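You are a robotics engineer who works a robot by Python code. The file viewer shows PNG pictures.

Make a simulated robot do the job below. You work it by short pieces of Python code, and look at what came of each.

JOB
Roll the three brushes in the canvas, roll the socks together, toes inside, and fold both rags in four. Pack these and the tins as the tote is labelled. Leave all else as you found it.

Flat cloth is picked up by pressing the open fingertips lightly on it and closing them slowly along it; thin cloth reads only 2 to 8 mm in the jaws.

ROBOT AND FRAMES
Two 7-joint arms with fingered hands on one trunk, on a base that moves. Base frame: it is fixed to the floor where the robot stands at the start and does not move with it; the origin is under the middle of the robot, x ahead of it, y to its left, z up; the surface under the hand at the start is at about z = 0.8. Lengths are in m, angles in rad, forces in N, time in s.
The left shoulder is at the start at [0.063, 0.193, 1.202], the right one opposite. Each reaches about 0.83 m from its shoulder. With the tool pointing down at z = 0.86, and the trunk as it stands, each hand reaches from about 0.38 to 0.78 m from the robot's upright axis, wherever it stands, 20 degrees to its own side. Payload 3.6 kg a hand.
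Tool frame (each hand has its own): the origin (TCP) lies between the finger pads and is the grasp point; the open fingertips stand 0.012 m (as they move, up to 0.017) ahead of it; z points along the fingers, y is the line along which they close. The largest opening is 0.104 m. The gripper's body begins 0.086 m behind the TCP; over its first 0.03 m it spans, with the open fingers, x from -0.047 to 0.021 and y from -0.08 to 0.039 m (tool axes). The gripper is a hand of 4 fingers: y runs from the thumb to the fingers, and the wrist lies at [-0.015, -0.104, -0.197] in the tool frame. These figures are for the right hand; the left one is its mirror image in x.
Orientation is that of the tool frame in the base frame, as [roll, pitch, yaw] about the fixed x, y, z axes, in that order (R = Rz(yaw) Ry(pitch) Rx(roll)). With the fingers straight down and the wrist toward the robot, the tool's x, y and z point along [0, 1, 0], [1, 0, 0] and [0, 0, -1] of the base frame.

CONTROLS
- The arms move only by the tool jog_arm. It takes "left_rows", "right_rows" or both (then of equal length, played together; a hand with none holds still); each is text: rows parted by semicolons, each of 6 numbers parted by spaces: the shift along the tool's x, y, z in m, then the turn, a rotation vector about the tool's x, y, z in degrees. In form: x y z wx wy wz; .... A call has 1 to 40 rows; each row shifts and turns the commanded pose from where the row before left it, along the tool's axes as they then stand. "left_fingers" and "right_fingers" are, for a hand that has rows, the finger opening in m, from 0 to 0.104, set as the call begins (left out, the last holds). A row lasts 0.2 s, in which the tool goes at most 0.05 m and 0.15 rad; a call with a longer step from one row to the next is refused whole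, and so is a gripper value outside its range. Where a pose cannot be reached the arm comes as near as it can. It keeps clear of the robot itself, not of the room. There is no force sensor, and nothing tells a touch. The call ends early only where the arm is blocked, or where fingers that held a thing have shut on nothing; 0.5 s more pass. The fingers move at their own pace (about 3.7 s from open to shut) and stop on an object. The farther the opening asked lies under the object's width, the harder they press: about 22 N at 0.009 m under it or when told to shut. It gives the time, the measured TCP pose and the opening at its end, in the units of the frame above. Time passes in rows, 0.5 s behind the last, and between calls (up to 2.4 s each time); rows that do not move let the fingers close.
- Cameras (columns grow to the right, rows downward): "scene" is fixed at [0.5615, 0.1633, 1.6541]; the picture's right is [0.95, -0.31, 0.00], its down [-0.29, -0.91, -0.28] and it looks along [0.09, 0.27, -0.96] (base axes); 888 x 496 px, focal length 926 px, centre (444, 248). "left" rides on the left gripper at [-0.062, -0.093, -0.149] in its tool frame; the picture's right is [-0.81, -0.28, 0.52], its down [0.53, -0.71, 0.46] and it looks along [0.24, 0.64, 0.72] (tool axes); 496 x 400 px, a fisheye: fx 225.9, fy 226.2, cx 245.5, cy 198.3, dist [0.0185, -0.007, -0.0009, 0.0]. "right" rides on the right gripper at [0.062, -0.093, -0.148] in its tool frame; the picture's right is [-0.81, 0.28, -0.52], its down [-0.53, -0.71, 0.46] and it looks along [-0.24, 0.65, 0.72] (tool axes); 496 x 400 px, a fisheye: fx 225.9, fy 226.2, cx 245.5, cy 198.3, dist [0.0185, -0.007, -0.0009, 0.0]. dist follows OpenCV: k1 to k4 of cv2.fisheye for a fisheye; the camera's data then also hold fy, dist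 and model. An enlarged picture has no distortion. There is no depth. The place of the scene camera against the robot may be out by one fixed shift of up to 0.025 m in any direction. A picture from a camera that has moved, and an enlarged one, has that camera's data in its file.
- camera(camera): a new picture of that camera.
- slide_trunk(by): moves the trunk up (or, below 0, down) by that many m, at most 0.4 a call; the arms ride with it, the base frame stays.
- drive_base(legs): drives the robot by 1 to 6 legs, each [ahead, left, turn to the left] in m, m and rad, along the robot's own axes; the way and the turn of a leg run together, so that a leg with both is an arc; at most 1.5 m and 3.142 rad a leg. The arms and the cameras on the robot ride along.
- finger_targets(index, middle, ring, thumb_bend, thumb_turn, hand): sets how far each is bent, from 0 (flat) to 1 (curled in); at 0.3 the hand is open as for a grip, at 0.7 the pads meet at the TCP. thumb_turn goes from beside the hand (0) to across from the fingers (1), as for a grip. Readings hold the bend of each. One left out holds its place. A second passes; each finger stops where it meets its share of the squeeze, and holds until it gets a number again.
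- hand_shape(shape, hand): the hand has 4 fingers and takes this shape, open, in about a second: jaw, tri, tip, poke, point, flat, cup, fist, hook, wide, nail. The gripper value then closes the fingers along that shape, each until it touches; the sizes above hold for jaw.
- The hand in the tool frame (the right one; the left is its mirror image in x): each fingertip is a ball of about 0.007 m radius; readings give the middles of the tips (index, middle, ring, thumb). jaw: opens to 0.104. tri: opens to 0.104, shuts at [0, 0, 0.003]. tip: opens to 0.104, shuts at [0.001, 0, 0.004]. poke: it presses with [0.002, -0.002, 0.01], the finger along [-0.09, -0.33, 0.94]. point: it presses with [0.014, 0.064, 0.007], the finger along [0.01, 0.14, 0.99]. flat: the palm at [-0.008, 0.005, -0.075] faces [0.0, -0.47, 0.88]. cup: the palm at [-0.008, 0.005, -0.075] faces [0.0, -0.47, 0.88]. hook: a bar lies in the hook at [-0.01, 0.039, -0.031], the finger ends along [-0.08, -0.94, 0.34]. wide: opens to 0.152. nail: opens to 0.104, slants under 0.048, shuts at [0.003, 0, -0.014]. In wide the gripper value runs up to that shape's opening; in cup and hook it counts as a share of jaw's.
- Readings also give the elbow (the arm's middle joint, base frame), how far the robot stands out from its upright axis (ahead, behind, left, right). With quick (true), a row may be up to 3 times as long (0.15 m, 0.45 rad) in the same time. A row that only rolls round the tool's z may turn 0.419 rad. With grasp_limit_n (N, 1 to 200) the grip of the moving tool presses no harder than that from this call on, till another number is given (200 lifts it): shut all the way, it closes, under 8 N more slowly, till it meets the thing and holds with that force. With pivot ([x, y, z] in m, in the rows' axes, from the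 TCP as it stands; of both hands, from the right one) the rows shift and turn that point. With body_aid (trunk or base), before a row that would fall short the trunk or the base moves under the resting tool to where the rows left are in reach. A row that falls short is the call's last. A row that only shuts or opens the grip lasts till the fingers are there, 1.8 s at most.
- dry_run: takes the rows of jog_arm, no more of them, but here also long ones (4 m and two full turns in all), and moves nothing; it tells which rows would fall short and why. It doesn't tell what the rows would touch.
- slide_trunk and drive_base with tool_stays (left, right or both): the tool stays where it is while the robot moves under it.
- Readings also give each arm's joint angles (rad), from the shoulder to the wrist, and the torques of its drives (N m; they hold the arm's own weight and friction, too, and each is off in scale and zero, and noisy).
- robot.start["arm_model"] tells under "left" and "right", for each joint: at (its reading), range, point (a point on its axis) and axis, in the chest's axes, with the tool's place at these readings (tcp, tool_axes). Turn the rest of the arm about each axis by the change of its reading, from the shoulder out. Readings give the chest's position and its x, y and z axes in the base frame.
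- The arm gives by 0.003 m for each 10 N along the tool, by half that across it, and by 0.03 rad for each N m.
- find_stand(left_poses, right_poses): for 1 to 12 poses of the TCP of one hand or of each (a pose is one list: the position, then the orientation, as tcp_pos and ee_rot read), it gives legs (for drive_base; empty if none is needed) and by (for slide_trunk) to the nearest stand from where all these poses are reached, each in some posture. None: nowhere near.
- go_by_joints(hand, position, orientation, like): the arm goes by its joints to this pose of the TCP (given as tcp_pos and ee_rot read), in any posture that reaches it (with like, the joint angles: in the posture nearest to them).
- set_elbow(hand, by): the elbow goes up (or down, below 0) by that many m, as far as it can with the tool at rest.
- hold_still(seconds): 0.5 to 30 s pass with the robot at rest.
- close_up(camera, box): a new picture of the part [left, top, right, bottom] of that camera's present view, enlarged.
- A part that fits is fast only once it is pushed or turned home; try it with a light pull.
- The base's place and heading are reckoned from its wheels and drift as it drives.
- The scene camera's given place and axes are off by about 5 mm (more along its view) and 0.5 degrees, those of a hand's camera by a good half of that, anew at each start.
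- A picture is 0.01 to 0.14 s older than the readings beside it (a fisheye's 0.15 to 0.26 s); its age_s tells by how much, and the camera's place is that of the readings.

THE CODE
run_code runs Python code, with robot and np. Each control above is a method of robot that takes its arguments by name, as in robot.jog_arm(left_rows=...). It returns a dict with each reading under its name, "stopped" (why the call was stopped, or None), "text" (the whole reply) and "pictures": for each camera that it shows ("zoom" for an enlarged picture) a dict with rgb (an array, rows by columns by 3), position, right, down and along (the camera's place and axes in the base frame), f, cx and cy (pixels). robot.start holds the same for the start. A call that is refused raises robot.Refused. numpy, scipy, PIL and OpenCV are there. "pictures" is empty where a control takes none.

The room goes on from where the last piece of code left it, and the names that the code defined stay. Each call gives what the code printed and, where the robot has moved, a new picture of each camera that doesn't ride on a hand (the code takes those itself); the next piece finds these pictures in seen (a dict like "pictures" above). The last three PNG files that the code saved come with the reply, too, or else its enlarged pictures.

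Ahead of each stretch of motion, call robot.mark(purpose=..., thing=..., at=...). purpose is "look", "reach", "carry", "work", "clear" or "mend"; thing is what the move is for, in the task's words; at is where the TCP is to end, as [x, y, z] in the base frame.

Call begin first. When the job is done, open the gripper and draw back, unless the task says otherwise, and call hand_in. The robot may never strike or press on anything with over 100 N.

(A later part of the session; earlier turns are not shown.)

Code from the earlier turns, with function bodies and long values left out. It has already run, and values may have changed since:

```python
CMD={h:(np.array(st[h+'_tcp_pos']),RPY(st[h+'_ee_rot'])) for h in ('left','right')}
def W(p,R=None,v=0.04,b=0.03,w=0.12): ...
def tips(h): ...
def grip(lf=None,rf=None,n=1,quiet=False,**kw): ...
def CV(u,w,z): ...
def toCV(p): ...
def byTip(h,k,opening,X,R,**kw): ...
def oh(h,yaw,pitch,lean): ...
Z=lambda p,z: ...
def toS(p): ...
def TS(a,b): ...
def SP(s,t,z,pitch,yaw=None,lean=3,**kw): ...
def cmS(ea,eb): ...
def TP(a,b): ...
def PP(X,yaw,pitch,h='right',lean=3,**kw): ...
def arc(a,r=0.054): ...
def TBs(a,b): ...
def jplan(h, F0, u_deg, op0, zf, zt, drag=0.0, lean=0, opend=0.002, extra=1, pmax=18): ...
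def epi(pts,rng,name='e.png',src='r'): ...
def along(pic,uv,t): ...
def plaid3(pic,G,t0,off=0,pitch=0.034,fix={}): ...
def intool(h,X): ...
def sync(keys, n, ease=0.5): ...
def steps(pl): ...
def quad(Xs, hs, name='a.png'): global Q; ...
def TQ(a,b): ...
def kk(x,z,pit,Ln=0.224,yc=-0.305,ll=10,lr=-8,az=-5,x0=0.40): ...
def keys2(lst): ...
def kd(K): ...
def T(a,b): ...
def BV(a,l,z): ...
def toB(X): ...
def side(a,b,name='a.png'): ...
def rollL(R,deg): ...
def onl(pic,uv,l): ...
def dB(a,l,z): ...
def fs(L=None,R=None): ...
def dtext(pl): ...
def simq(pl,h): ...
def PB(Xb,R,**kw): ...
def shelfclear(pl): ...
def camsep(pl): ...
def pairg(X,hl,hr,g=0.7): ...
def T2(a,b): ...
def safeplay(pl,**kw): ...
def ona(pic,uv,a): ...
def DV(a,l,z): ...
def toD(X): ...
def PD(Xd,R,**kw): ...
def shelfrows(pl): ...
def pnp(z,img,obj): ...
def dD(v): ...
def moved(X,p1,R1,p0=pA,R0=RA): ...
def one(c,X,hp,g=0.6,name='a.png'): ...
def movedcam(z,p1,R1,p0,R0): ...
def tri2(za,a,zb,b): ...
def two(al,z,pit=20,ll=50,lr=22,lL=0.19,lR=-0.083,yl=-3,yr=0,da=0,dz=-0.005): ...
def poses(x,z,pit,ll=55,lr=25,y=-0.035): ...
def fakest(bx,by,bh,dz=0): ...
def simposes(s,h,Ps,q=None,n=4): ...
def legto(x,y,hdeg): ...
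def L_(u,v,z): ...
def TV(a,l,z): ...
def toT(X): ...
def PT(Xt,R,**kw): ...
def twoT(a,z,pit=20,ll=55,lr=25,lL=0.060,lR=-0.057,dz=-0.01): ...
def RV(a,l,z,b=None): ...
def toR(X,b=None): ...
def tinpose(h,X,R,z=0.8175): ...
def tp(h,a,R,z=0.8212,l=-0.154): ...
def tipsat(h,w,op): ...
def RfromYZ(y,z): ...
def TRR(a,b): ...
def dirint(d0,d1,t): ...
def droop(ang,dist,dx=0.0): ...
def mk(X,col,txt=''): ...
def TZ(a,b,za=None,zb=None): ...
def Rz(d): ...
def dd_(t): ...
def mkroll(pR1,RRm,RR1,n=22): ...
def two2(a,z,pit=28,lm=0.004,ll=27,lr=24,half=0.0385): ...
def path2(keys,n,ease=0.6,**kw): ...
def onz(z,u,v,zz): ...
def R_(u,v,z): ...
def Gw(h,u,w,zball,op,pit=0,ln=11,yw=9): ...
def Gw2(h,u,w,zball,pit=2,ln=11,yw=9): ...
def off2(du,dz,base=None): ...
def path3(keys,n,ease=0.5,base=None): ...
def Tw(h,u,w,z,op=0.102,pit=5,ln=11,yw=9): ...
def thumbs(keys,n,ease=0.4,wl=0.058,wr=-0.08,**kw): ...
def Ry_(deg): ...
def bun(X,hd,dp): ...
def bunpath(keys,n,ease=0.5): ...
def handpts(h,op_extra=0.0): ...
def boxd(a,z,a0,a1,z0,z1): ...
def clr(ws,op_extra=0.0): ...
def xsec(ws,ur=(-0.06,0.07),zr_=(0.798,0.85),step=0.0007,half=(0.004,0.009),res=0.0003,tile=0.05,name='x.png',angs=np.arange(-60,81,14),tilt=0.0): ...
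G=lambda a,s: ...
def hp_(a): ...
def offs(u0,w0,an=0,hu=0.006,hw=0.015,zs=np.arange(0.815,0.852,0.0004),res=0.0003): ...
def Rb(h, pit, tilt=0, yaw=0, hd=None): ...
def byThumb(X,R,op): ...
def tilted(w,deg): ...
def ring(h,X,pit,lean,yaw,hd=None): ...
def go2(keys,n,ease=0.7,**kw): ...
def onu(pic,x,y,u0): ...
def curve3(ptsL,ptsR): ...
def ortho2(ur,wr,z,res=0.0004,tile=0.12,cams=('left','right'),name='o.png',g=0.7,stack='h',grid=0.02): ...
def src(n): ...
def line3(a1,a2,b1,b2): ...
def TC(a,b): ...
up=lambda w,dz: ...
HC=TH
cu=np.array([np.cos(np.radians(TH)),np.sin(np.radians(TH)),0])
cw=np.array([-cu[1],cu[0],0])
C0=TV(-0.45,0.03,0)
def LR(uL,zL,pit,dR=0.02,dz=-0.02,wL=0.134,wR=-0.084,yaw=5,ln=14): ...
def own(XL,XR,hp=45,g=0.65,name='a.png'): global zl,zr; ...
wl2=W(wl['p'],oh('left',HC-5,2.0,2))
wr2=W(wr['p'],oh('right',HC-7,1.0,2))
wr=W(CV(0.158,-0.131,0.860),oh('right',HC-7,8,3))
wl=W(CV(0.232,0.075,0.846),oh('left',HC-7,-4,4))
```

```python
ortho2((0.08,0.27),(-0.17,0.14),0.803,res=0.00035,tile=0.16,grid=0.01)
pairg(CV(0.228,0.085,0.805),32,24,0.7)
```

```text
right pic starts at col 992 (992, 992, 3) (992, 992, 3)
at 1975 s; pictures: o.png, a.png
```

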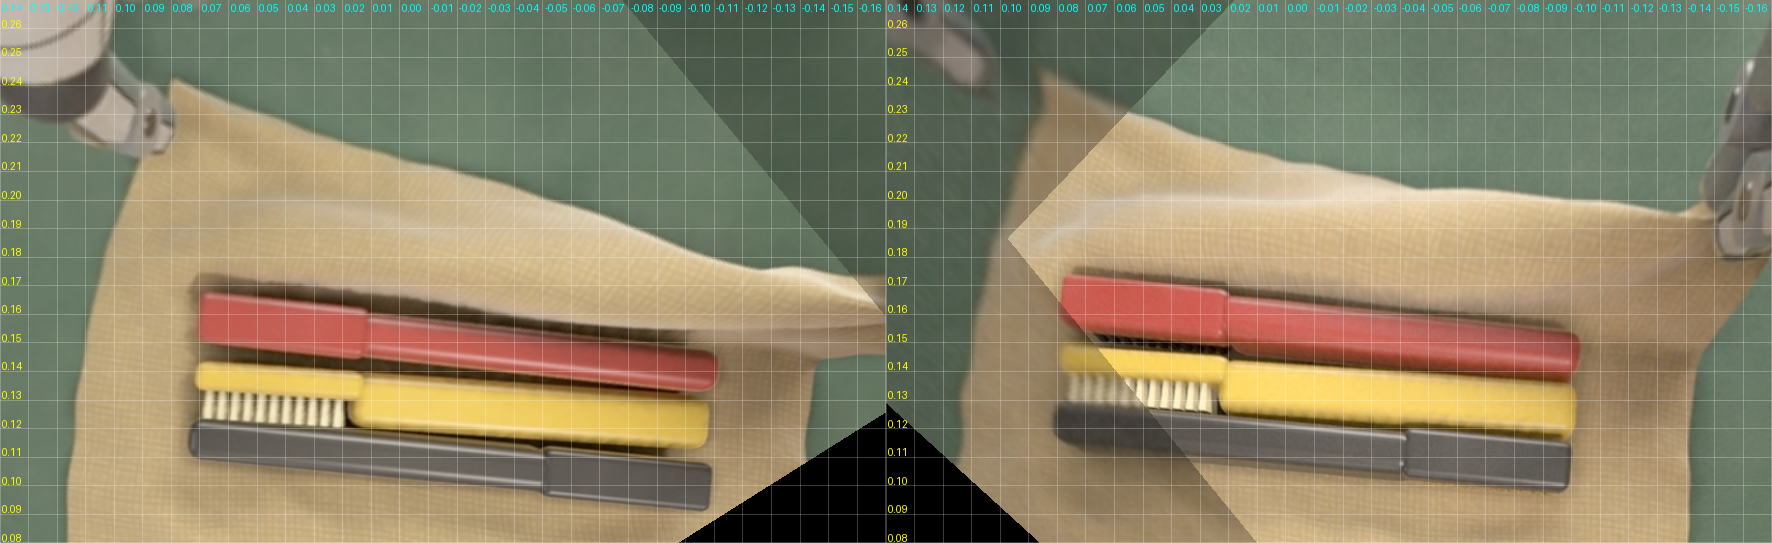

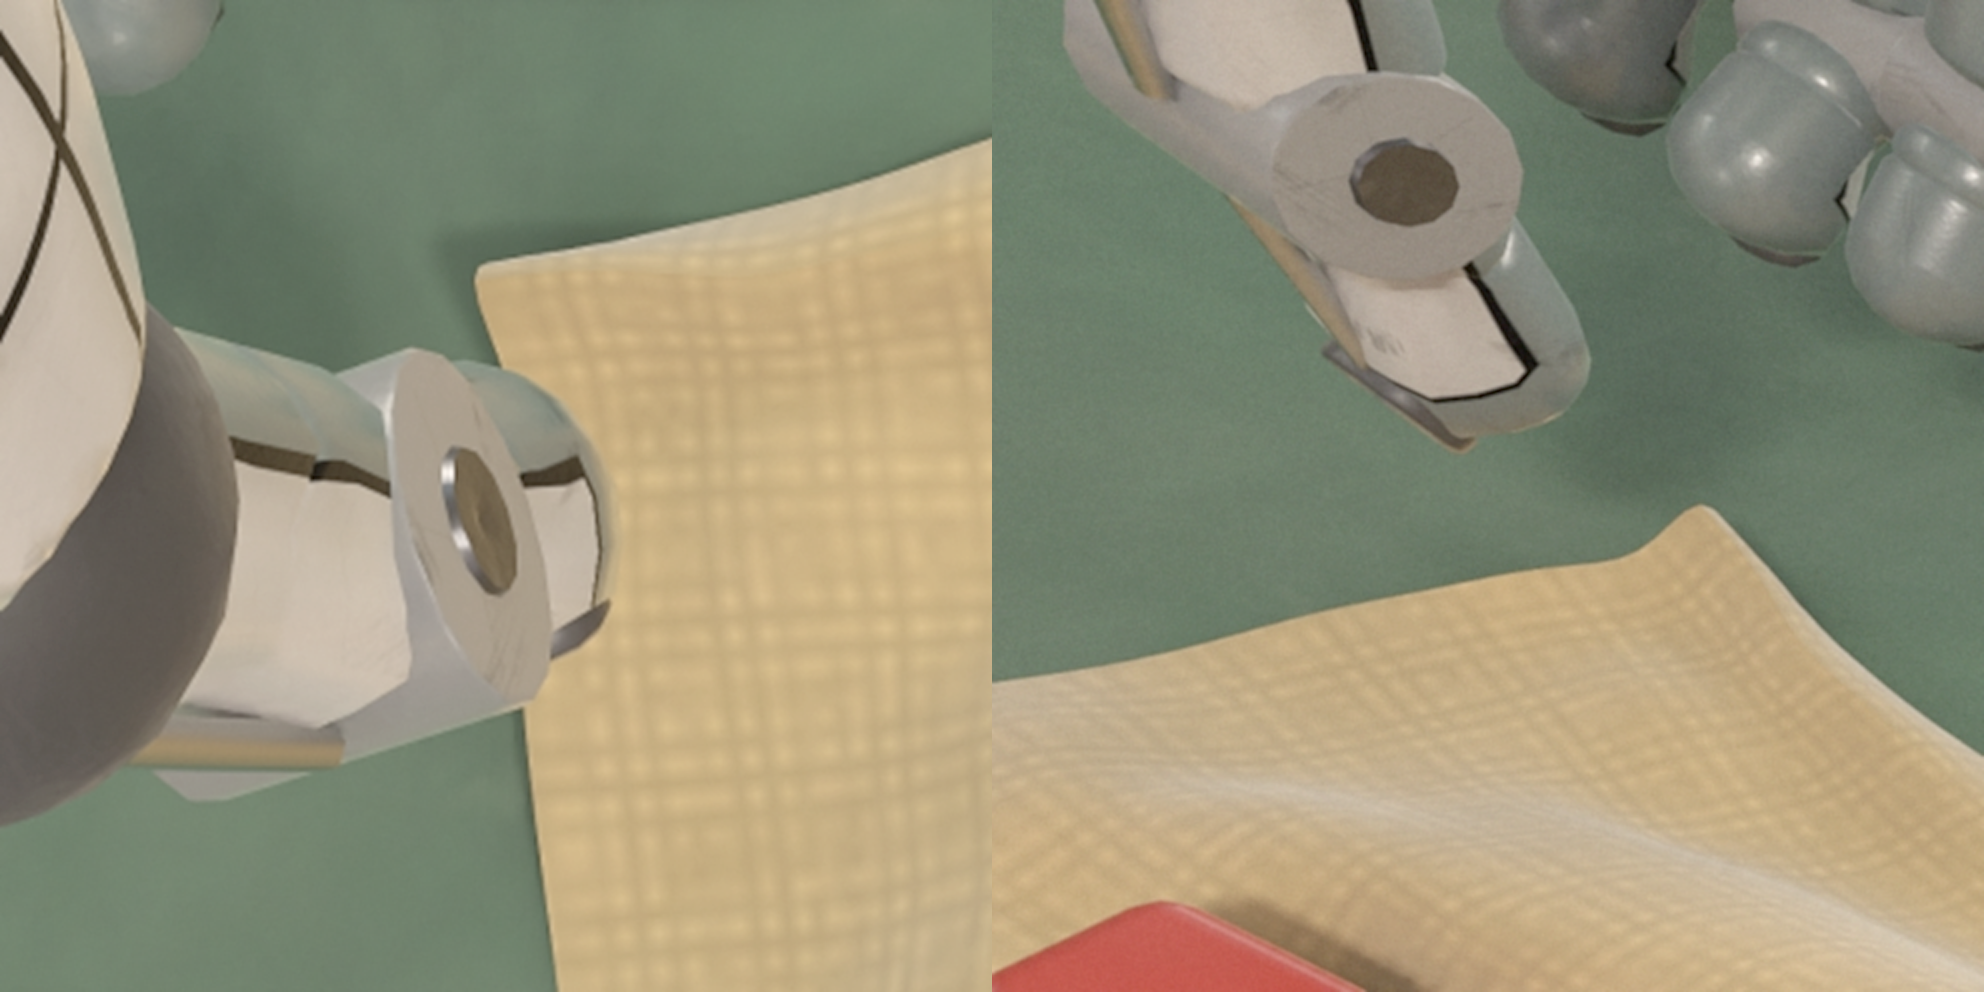

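```python
RLf=oh('left',HC-19,1.5,1); op=0.021
wl=byTip('left','middle',op,CV(0.2375,0.0735,0.8082),RLf)
print(np.round([toCV(t) for t in tipsat('left',wl,op)],4))
robot.mark(purpose='mend',thing='canvas far left corner',at=[float(x) for x in wl['p']])
go2({'left':[up(wl,0.01),wl]},9,0.6,lf=op)
print(np.round([toCV(t) for t in tips('left')],4))
one('left',wl['p'],45,name='c.png')
try: grip(lf=0.0,n=2,grasp_limit_n=15)
except RuntimeError as e: print(e)
print(np.round([toCV(t) for t in tips('left')],4))
go2({'left':[W(wl['p']+[0,0,0.022]-0.01*cu+0.002*cw,oh('left',HC-15,3,2))]},6)
pairg(CMD['left'][0]-[0,0,0.01],55,32,0.65)
```

```text
[[0.232  0.0574 0.8085]
 [0.2375 0.0735 0.8082]
 [0.243  0.0897 0.8119]
 [0.1999 0.0748 0.8084]]
left: p=[0.5472 0.0663 0.8131] err=[ 0.2 -0.4  1.2]mm 0.3deg open=0.0212 q=[ 1.52  0.4  -0.98  1.34  0.71 -1.11  0.44]
right: p=[ 0.4684 -0.127   0.8602] err=[ 0.3 -0.7  0.2]mm 0.3deg open=0.0 q=[ 1.36  0.61 -0.87  1.87  0.39 -1.45  1.  ]
t 1976.6 stopped None chest [-0.0569, 0.06, 1.1393] base [-0.1144, 0.0663, -0.1]
[[0.2307 0.0571 0.8096]
 [0.2378 0.0728 0.8087]
 [0.2436 0.089  0.812 ]
 [0.1995 0.0739 0.8096]]
left: p=[0.5471 0.0659 0.8139] err=[ 0.1 -0.8  2. ]mm 0.3deg open=0.0 q=[ 1.52  0.4  -0.98  1.34  0.71 -1.11  0.44]
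right: p=[ 0.4684 -0.127   0.8602] err=[ 0.3 -0.7  0.2]mm 0.3deg open=0.0 q=[ 1.36  0.61 -0.87  1.87  0.39 -1.45  1.  ]
t 1978.7 stopped None chest [-0.0569, 0.06, 1.1393] base [-0.1143, 0.0663, -0.1]
[[0.2169 0.0621 0.8097]
 [0.2213 0.0784 0.81  ]
 [0.2254 0.0956 0.8128]
 [0.2093 0.0716 0.8099]]
left: p=[0.5376 0.0697 0.8341] err=[ 0.3 -0.   0.2]mm 0.2deg open=0.0 q=[ 1.51  0.44 -0.96  1.47  0.65 -1.17  0.56]
right: p=[ 0.4685 -0.127   0.8601] err=[ 0.4 -0.7  0.1]mm 0.3deg open=0.0 q=[ 1.36  0.61 -0.87  1.87  0.39 -1.45  1.  ]
t 1980.5 stopped None chest [-0.0567, 0.06, 1.1393] base [-0.1144, 0.0663, -0.1]
right pic starts at col 992 (992, 992, 3) (992, 992, 3)
at 1981 s; pictures: scene, c.png, a.png
```

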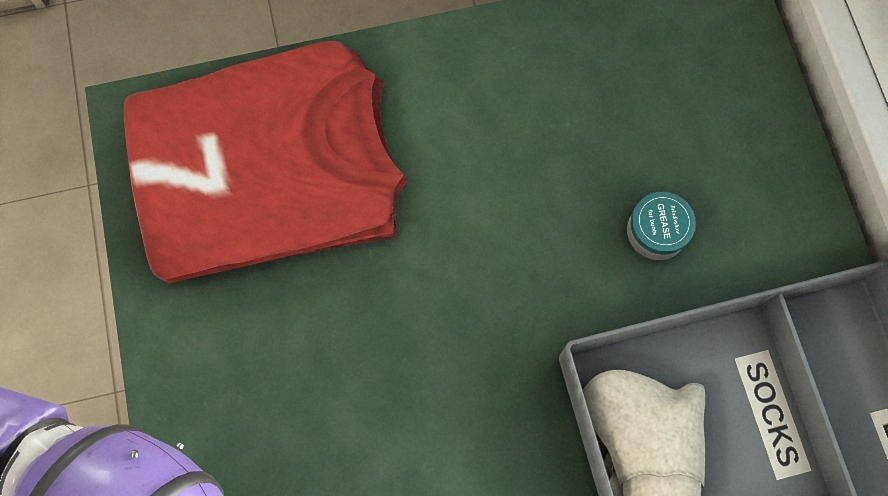

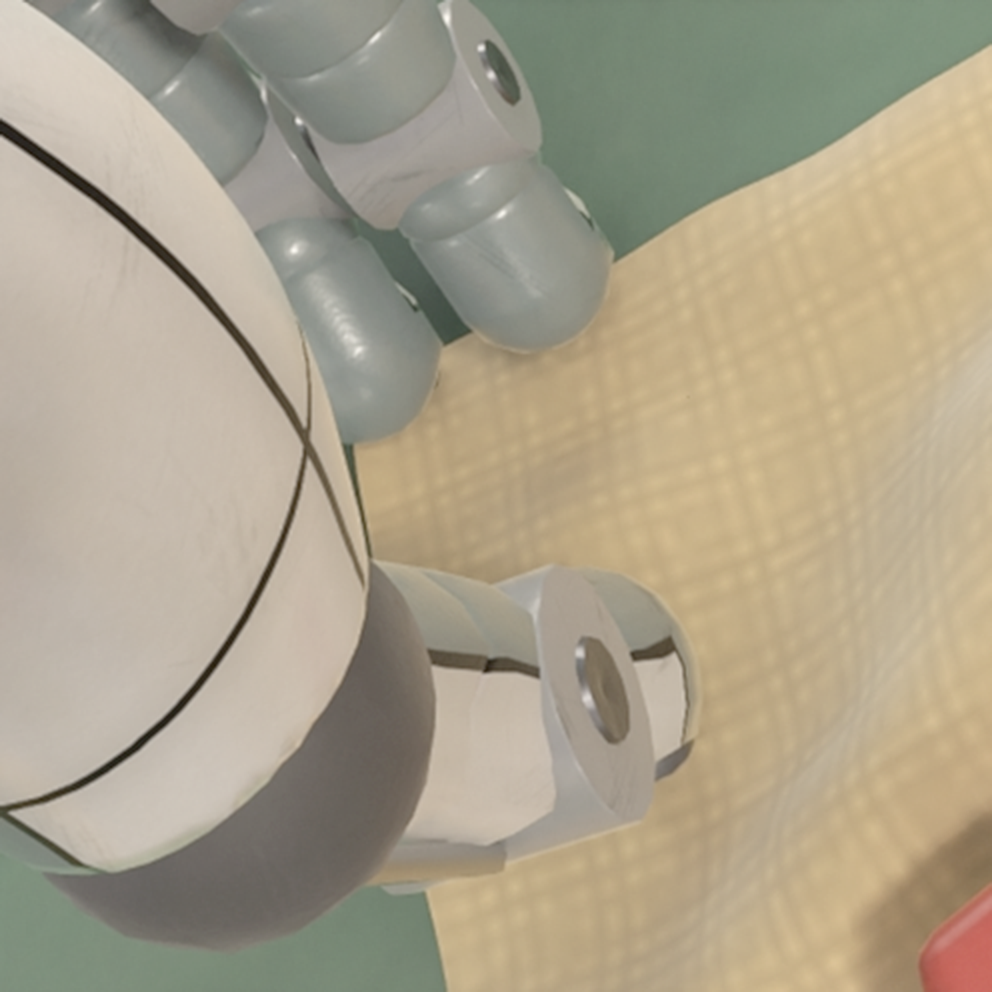

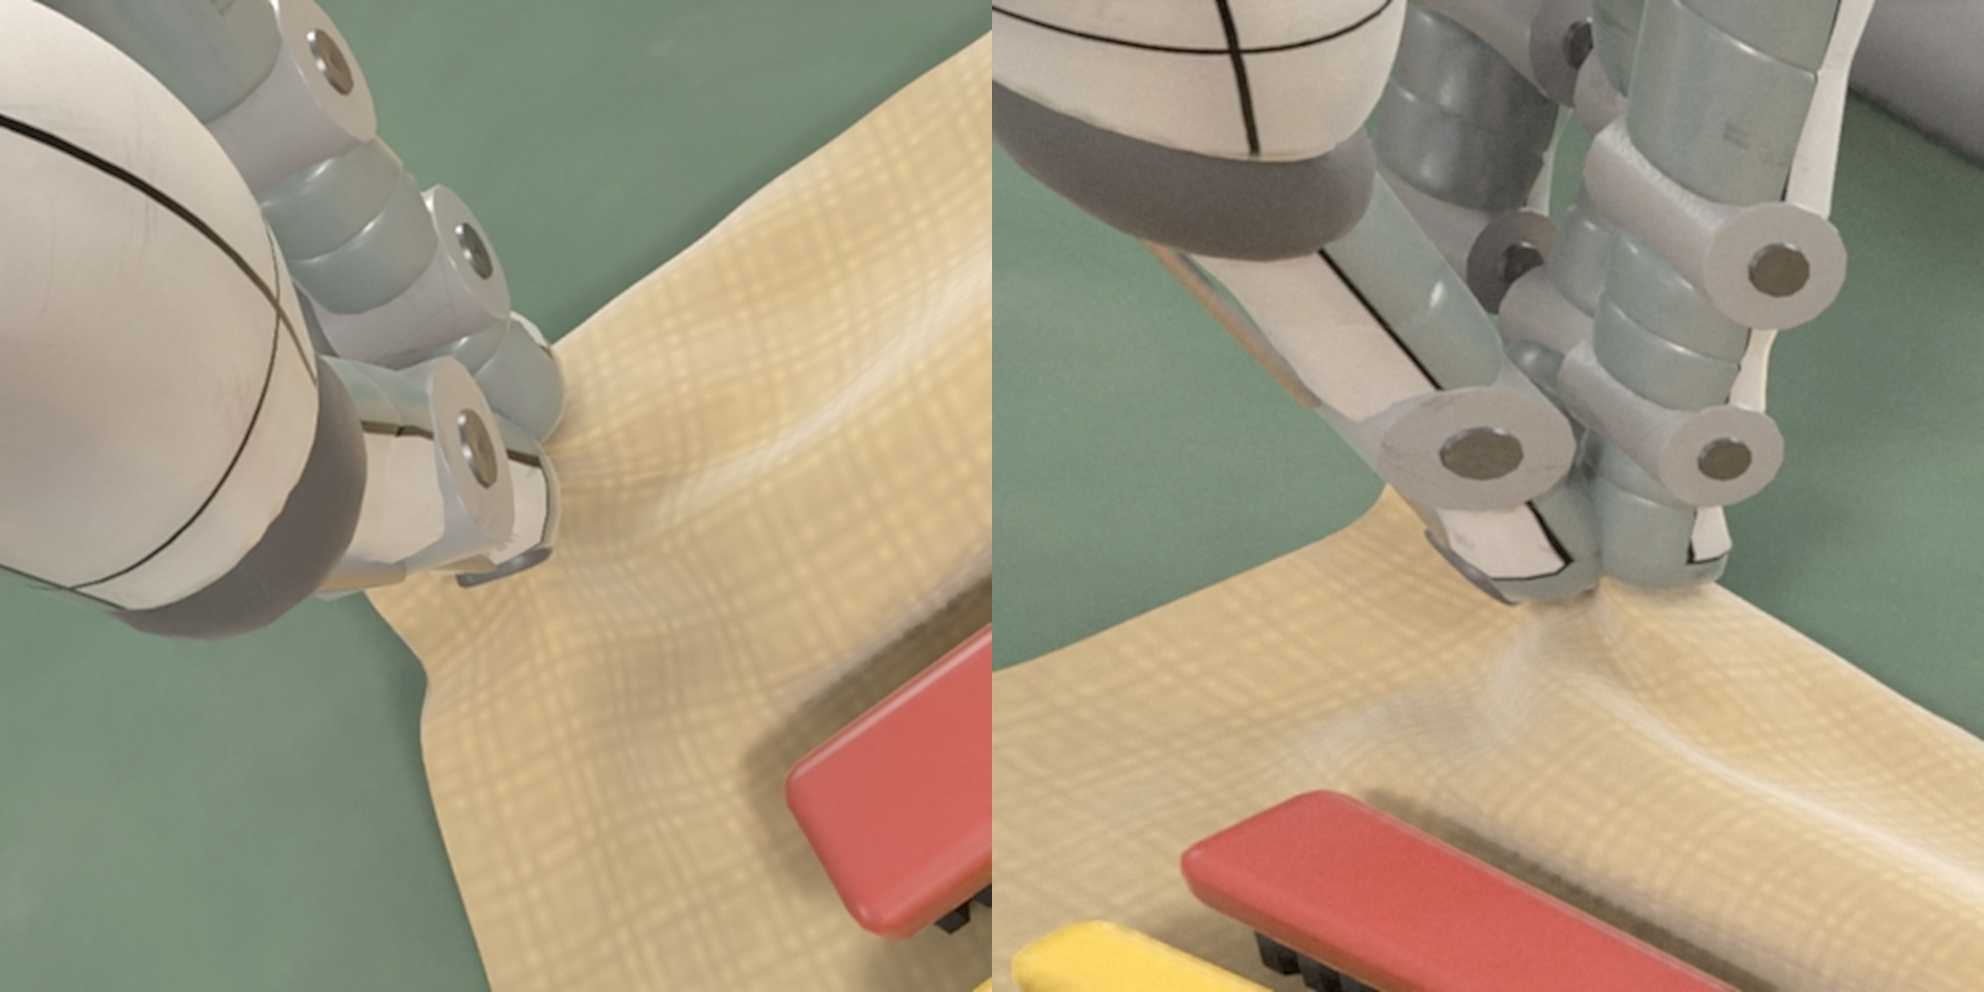

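```python
KA=-6.8
ks=np.cos(np.radians(KA))*cu+np.sin(np.radians(KA))*cw; kt=np.array([-ks[1],ks[0],0]); K0=CV(0.1595,-0.0125,0)
def KV(s,t,z): return K0+s*ks+t*kt+np.array([0,0,z])
def toK(p): d=np.array(p)-K0; return np.array([d@ks,d@kt,p[2]])
def KW(h,s,t,z,pit,yaw=0,ln=3): return W(KV(s,t,z),oh(h,HC+KA+(yaw if h=='right' else -yaw),pit,ln))
print(toK(CMD['left'][0]),toK(CMD['right'][0]))
robot.mark(purpose='work',thing='canvas flap',at=[float(x) for x in KV(-0.012,0.107,0.864)])
go2({'left':[KW('left',0.028,0.10,0.849,6,4),KW('left',0.010,0.106,0.859,10),KW('left',-0.012,0.107,0.864,16)],
     'right':[KW('right',0.012,-0.118,0.860,8),KW('right',0.008,-0.118,0.861,10),KW('right',-0.012,-0.118,0.866,16)]},14,0.5)
pairg(KV(-0.01,-0.005,0.83),105,105,0.6)
```

```text
[0.03709794 0.08857646 0.83391875] [ 0.01254142 -0.11784402  0.86      ]
left: p=[0.4932 0.0973 0.8633] err=[-0.2 -1.2 -0.7]mm 0.2deg open=0.0 q=[ 1.32  0.61 -0.9   1.91  0.34 -1.22  0.89]
right: p=[ 0.4444 -0.1206  0.8662] err=[0.3 0.5 0.2]mm 0.2deg open=0.0 q=[ 1.27  0.67 -0.9   2.05  0.21 -1.44  1.11]
t 1984.6 stopped None chest [-0.0566, 0.06, 1.1395] base [-0.1144, 0.0663, -0.1]
right pic starts at col 992 (992, 992, 3) (992, 992, 3)
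at 1985 s; pictures: scene, a.png
```

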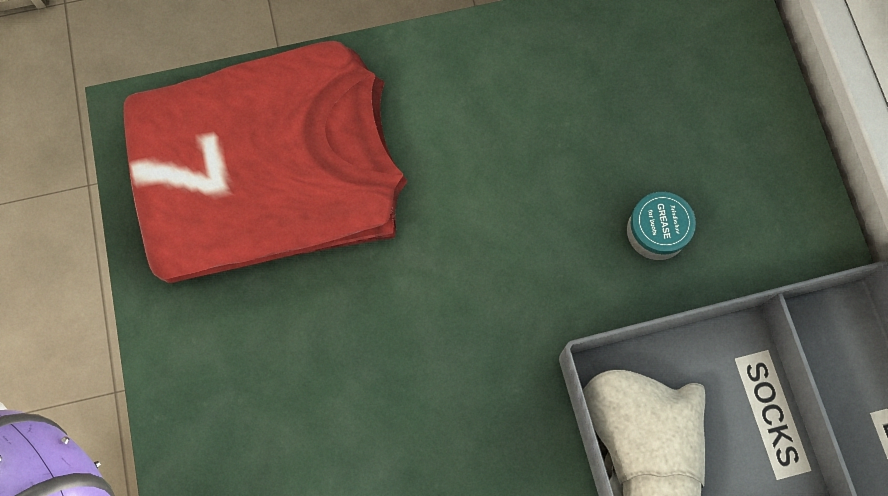

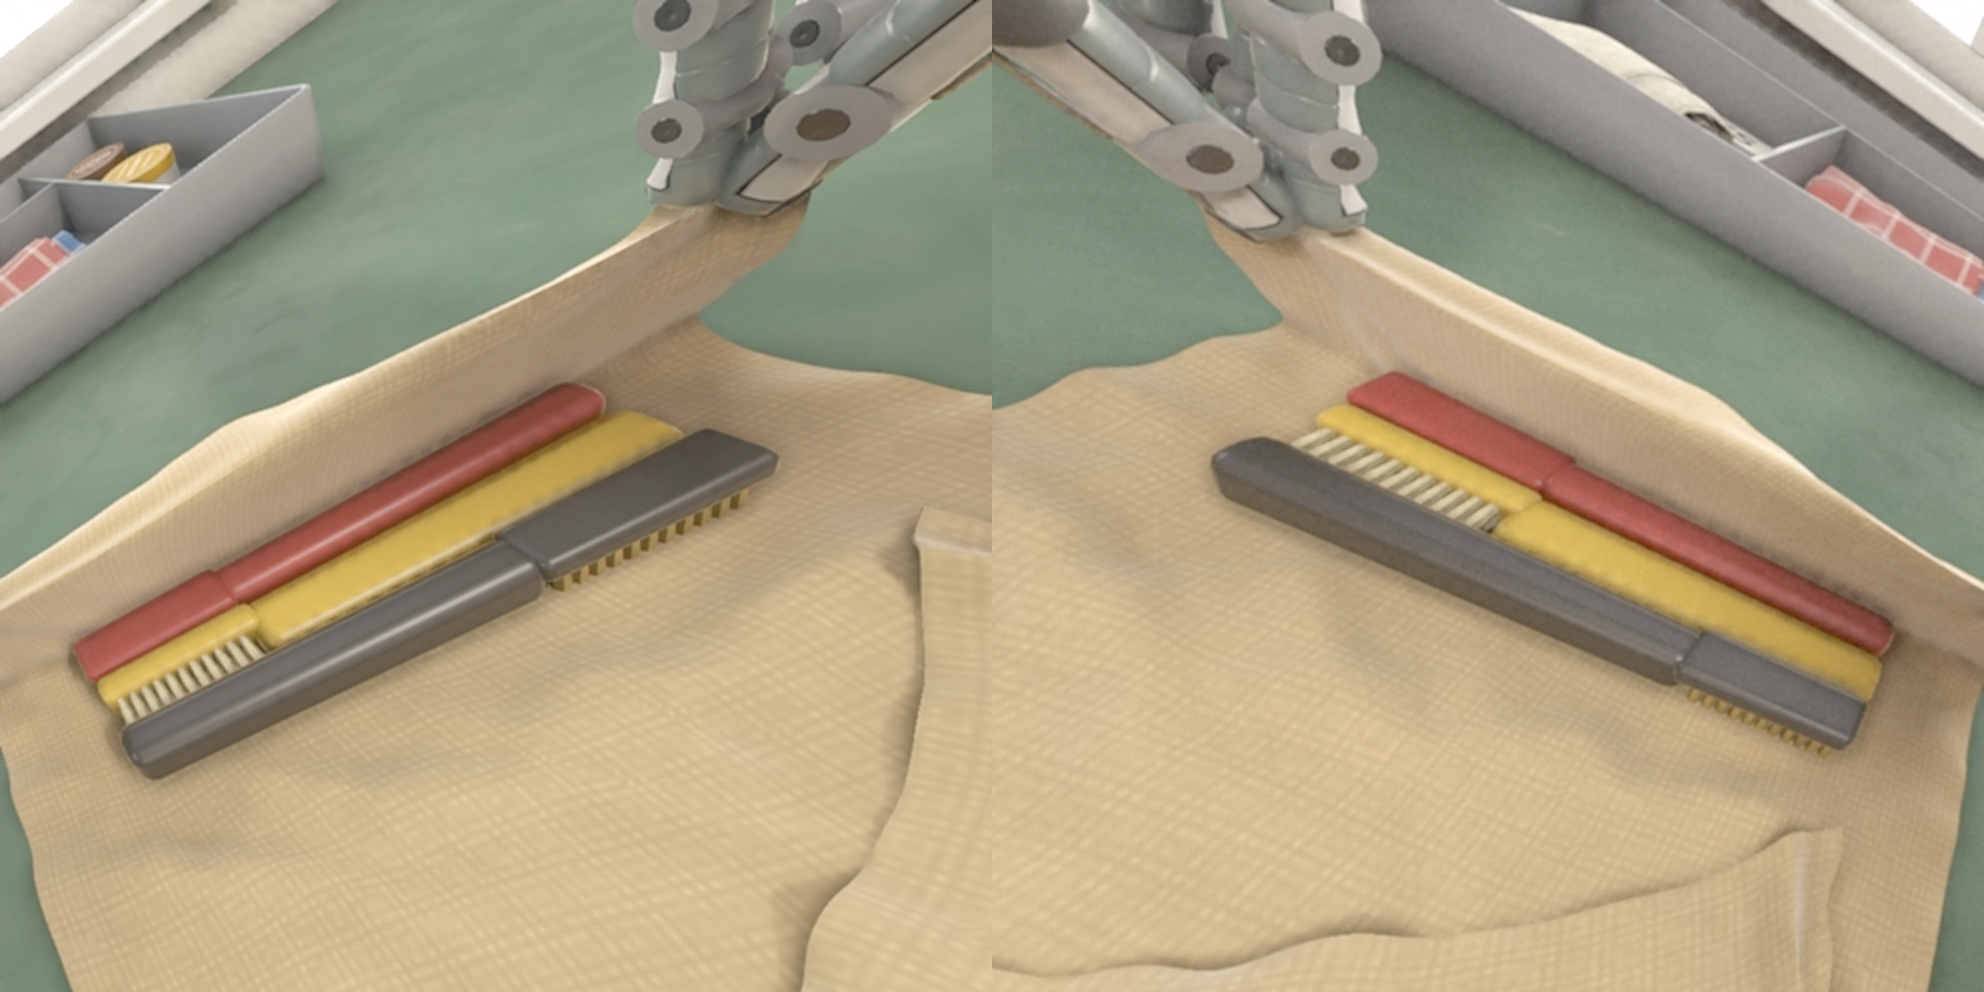

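```python
robot.mark(purpose='work',thing='canvas flap',at=[float(x) for x in KV(-0.04,0.107,0.872)])
go2({'left':[KW('left',-0.026,0.107,0.870,18),KW('left',-0.040,0.107,0.871,20)],
     'right':[KW('right',-0.026,-0.118,0.872,18),KW('right',-0.040,-0.118,0.873,20)]},10,0.5)
pairg(KV(-0.02,-0.005,0.83),105,105,0.55)
```

```text
left: p=[0.4658 0.1036 0.8703] err=[-0.3 -1.  -0.7]mm 0.3deg open=0.0 q=[ 1.25  0.68 -0.9   2.06  0.25 -1.23  0.96]
right: p=[ 0.4168 -0.1149  0.873 ] err=[-0.  0.  0.]mm 0.3deg open=0.0 q=[ 1.21  0.7  -0.91  2.19  0.1  -1.48  1.16]
t 1988.1 stopped None chest [-0.0566, 0.06, 1.1393] base [-0.1144, 0.0663, -0.1]
right pic starts at col 992 (992, 992, 3) (992, 992, 3)
at 1989 s; pictures: scene, a.png
```

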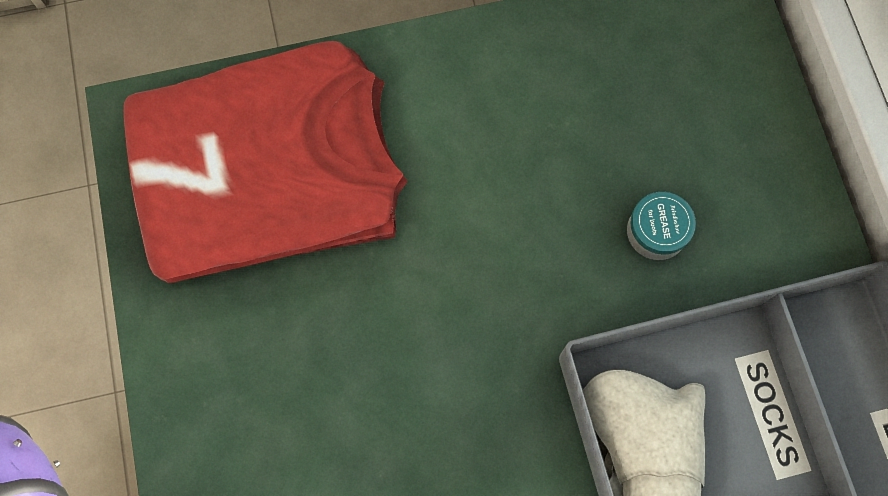

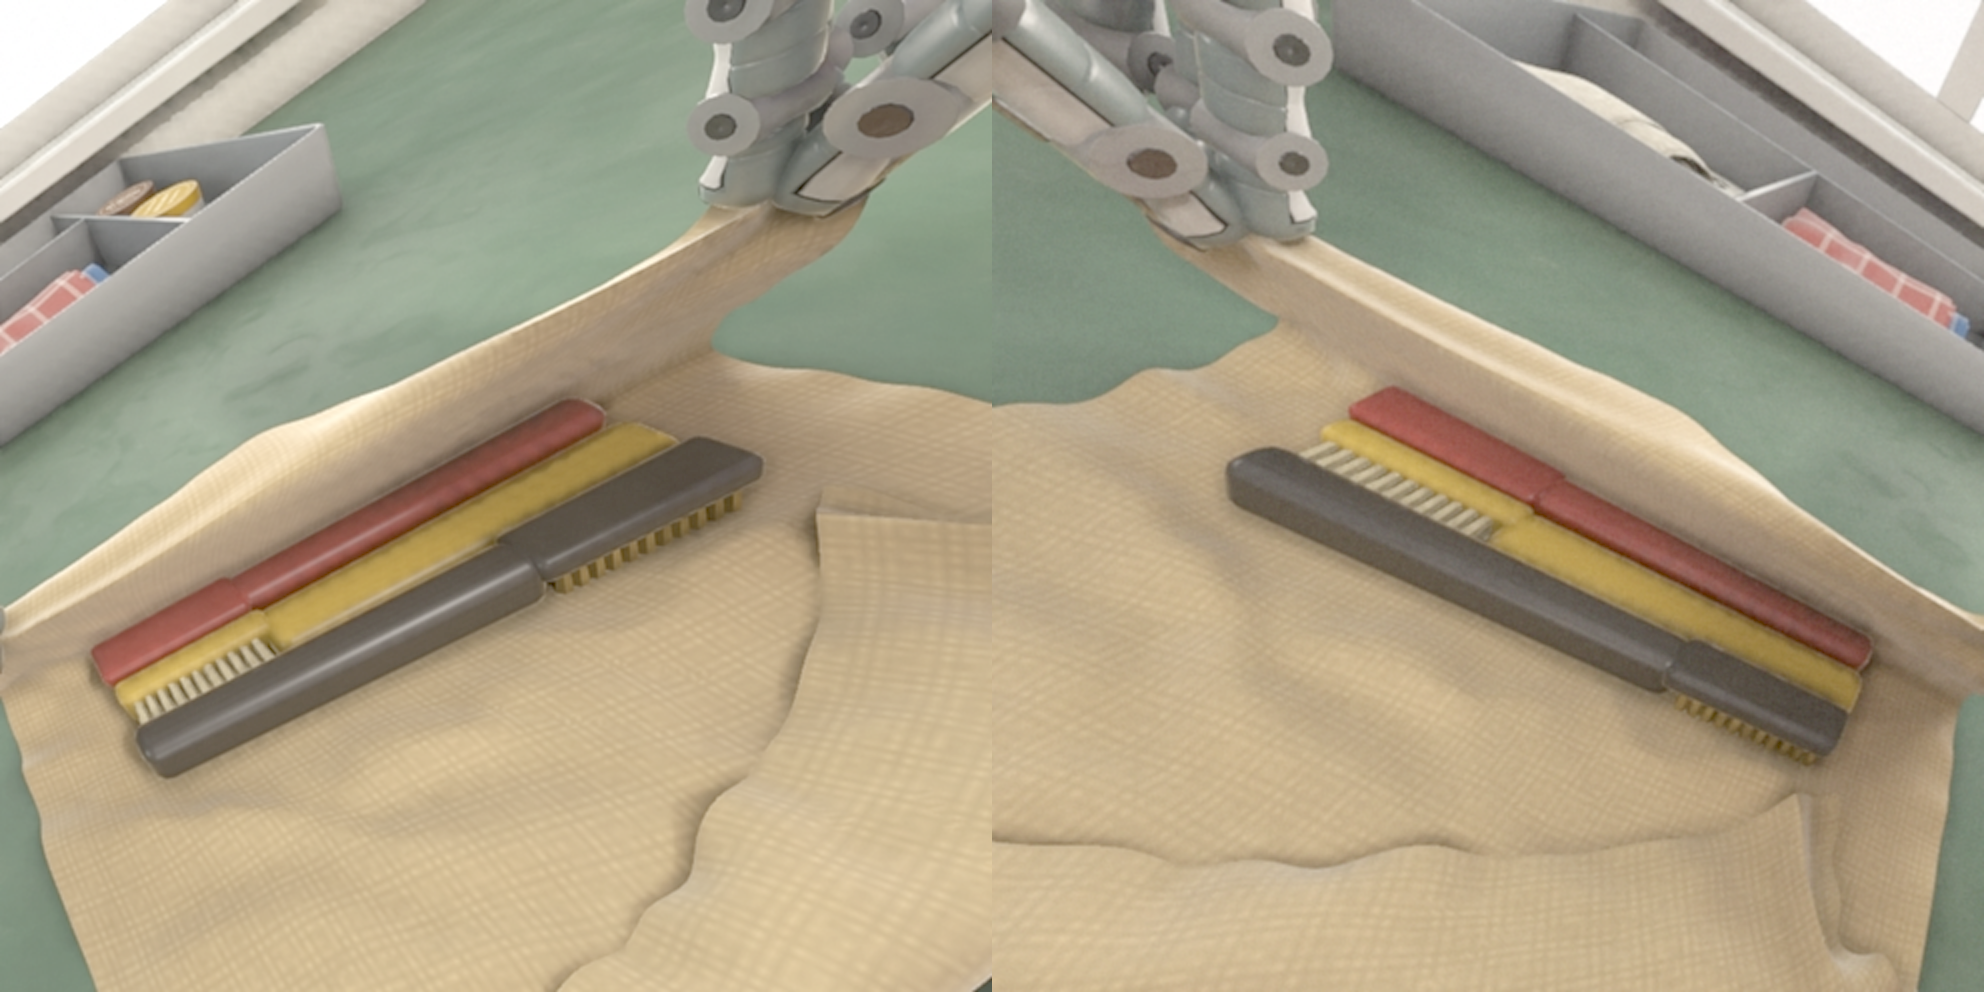

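```python
ortho2((-0.04,0.19),(-0.17,0.15),0.803,res=0.00036,tile=0.14,grid=0.01,name='o.png')
for nm,a,b in [('black L top near',(150,742),(1235,468)),('black R top near',(758,462),(1838,738)),('red L top far',(93,650),(1388,388)),('red R top far',(575,400),(1868,642)),('pleat top',(818,508),(1797,793)),('corner',(822,488),(1836,795))]:
    print(nm); X=TC(a,b); print('   K',np.round(toK(CV(*X)),4))
```

```text
black L top near
[0.1013 0.0703 0.8203] [0.0016 0.0016]
   K [-0.0676  0.0754  0.8203]
black R top near
[ 0.0863 -0.093   0.8174] [0.0019 0.0019]
   K [-0.0631 -0.0886  0.8174]
red L top far
[0.1438 0.0707 0.8227] [0.0001 0.0001]
   K [-0.0254  0.0808  0.8227]
red R top far
[ 0.1269 -0.0936  0.8203] [0.0003 0.0003]
   K [-0.0228 -0.0844  0.8203]
pleat top
[ 0.0706 -0.0876  0.8131] [0.0001 0.0001]
   K [-0.0794 -0.0851  0.8131]
corner
[ 0.0784 -0.1012  0.8045] [0.0001 0.0001]
   K [-0.07   -0.0976  0.8045]
at 1993 s; pictures: o.png
```

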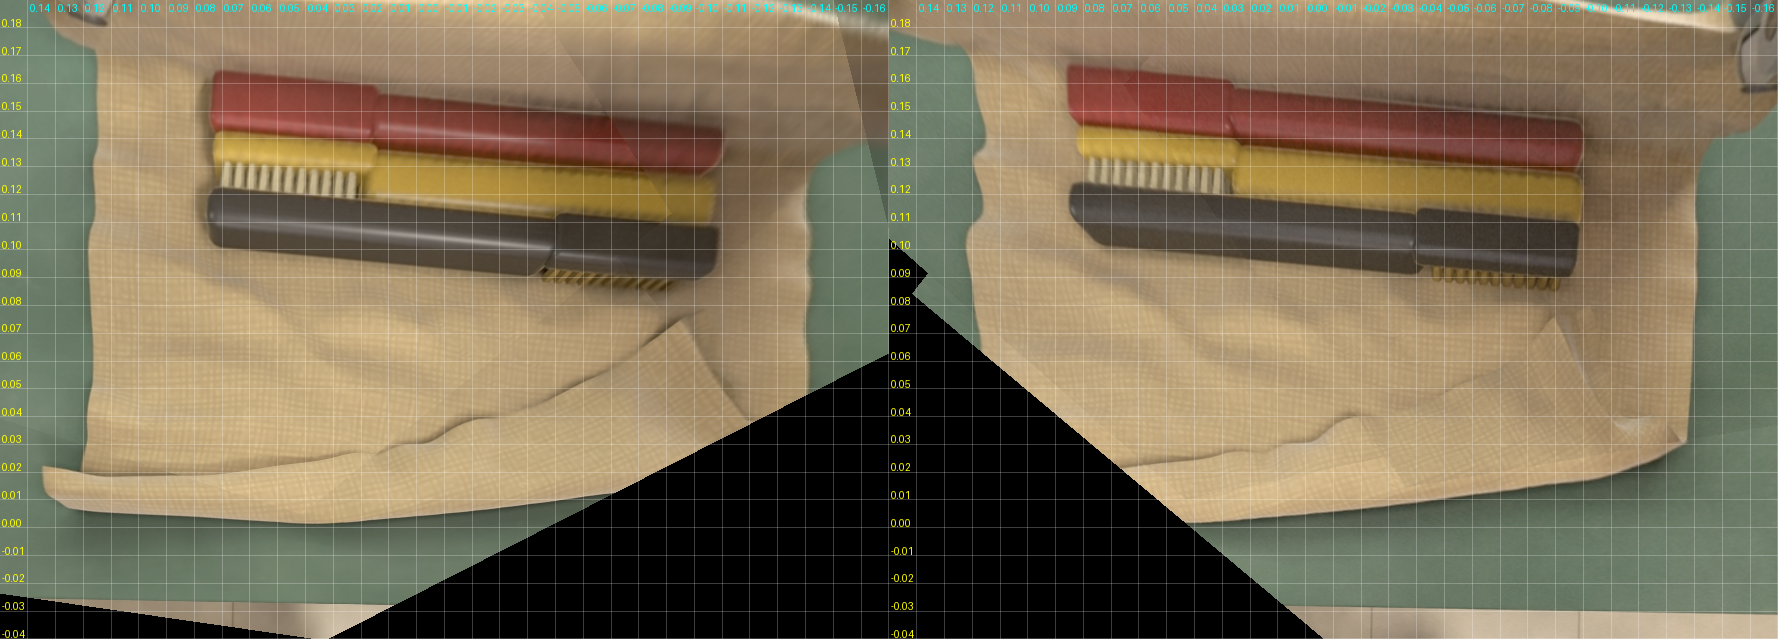

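```python
robot.mark(purpose='work',thing='canvas flap',at=[float(x) for x in KV(-0.074,0.107,0.828)])
go2({'left':[KW('left',-0.058,0.107,0.859,21),KW('left',-0.070,0.107,0.844,21),KW('left',-0.075,0.107,0.829,20)],
     'right':[KW('right',-0.058,-0.118,0.861,21),KW('right',-0.070,-0.118,0.845,21),KW('right',-0.075,-0.118,0.830,20)]},12,0.5)
pairg(KV(-0.055,-0.005,0.82),105,105,0.55)
def xs(ts,sr=(-0.12,0.02),zr_=(0.798,0.85)):
    global C0,cu,cw
    sv_=(C0,cu,cw); C0,cu,cw=K0,ks,kt
    try: xsec(ts,ur=sr,zr_=zr_)
    finally: C0,cu,cw=sv_
def oK(sr,tr,z,**kw):
    global C0,cu,cw
    sv_=(C0,cu,cw); C0,cu,cw=K0,ks,kt
    try: ortho2(sr,tr,z,**kw)
    finally: C0,cu,cw=sv_
oK((-0.17,0.02),(-0.16,0.16),0.82,res=0.00036,tile=0.14,grid=0.01)
```

```text
left: p=[0.432  0.1116 0.8291] err=[ 0.  -0.7  0.1]mm 0.2deg open=0.0 q=[ 1.1   0.73 -0.92  2.13  0.11 -1.18  1.03]
right: p=[ 0.3832 -0.1069  0.8302] err=[0.5 0.4 0.2]mm 0.5deg open=0.0 q=[ 1.08  0.73 -0.98  2.24 -0.06 -1.46  1.26]
t 1995.9 stopped None chest [-0.0567, 0.06, 1.14] base [-0.1144, 0.0663, -0.1]
right pic starts at col 992 (992, 992, 3) (992, 992, 3)
at 1996 s; pictures: scene, a.png, o.png
```

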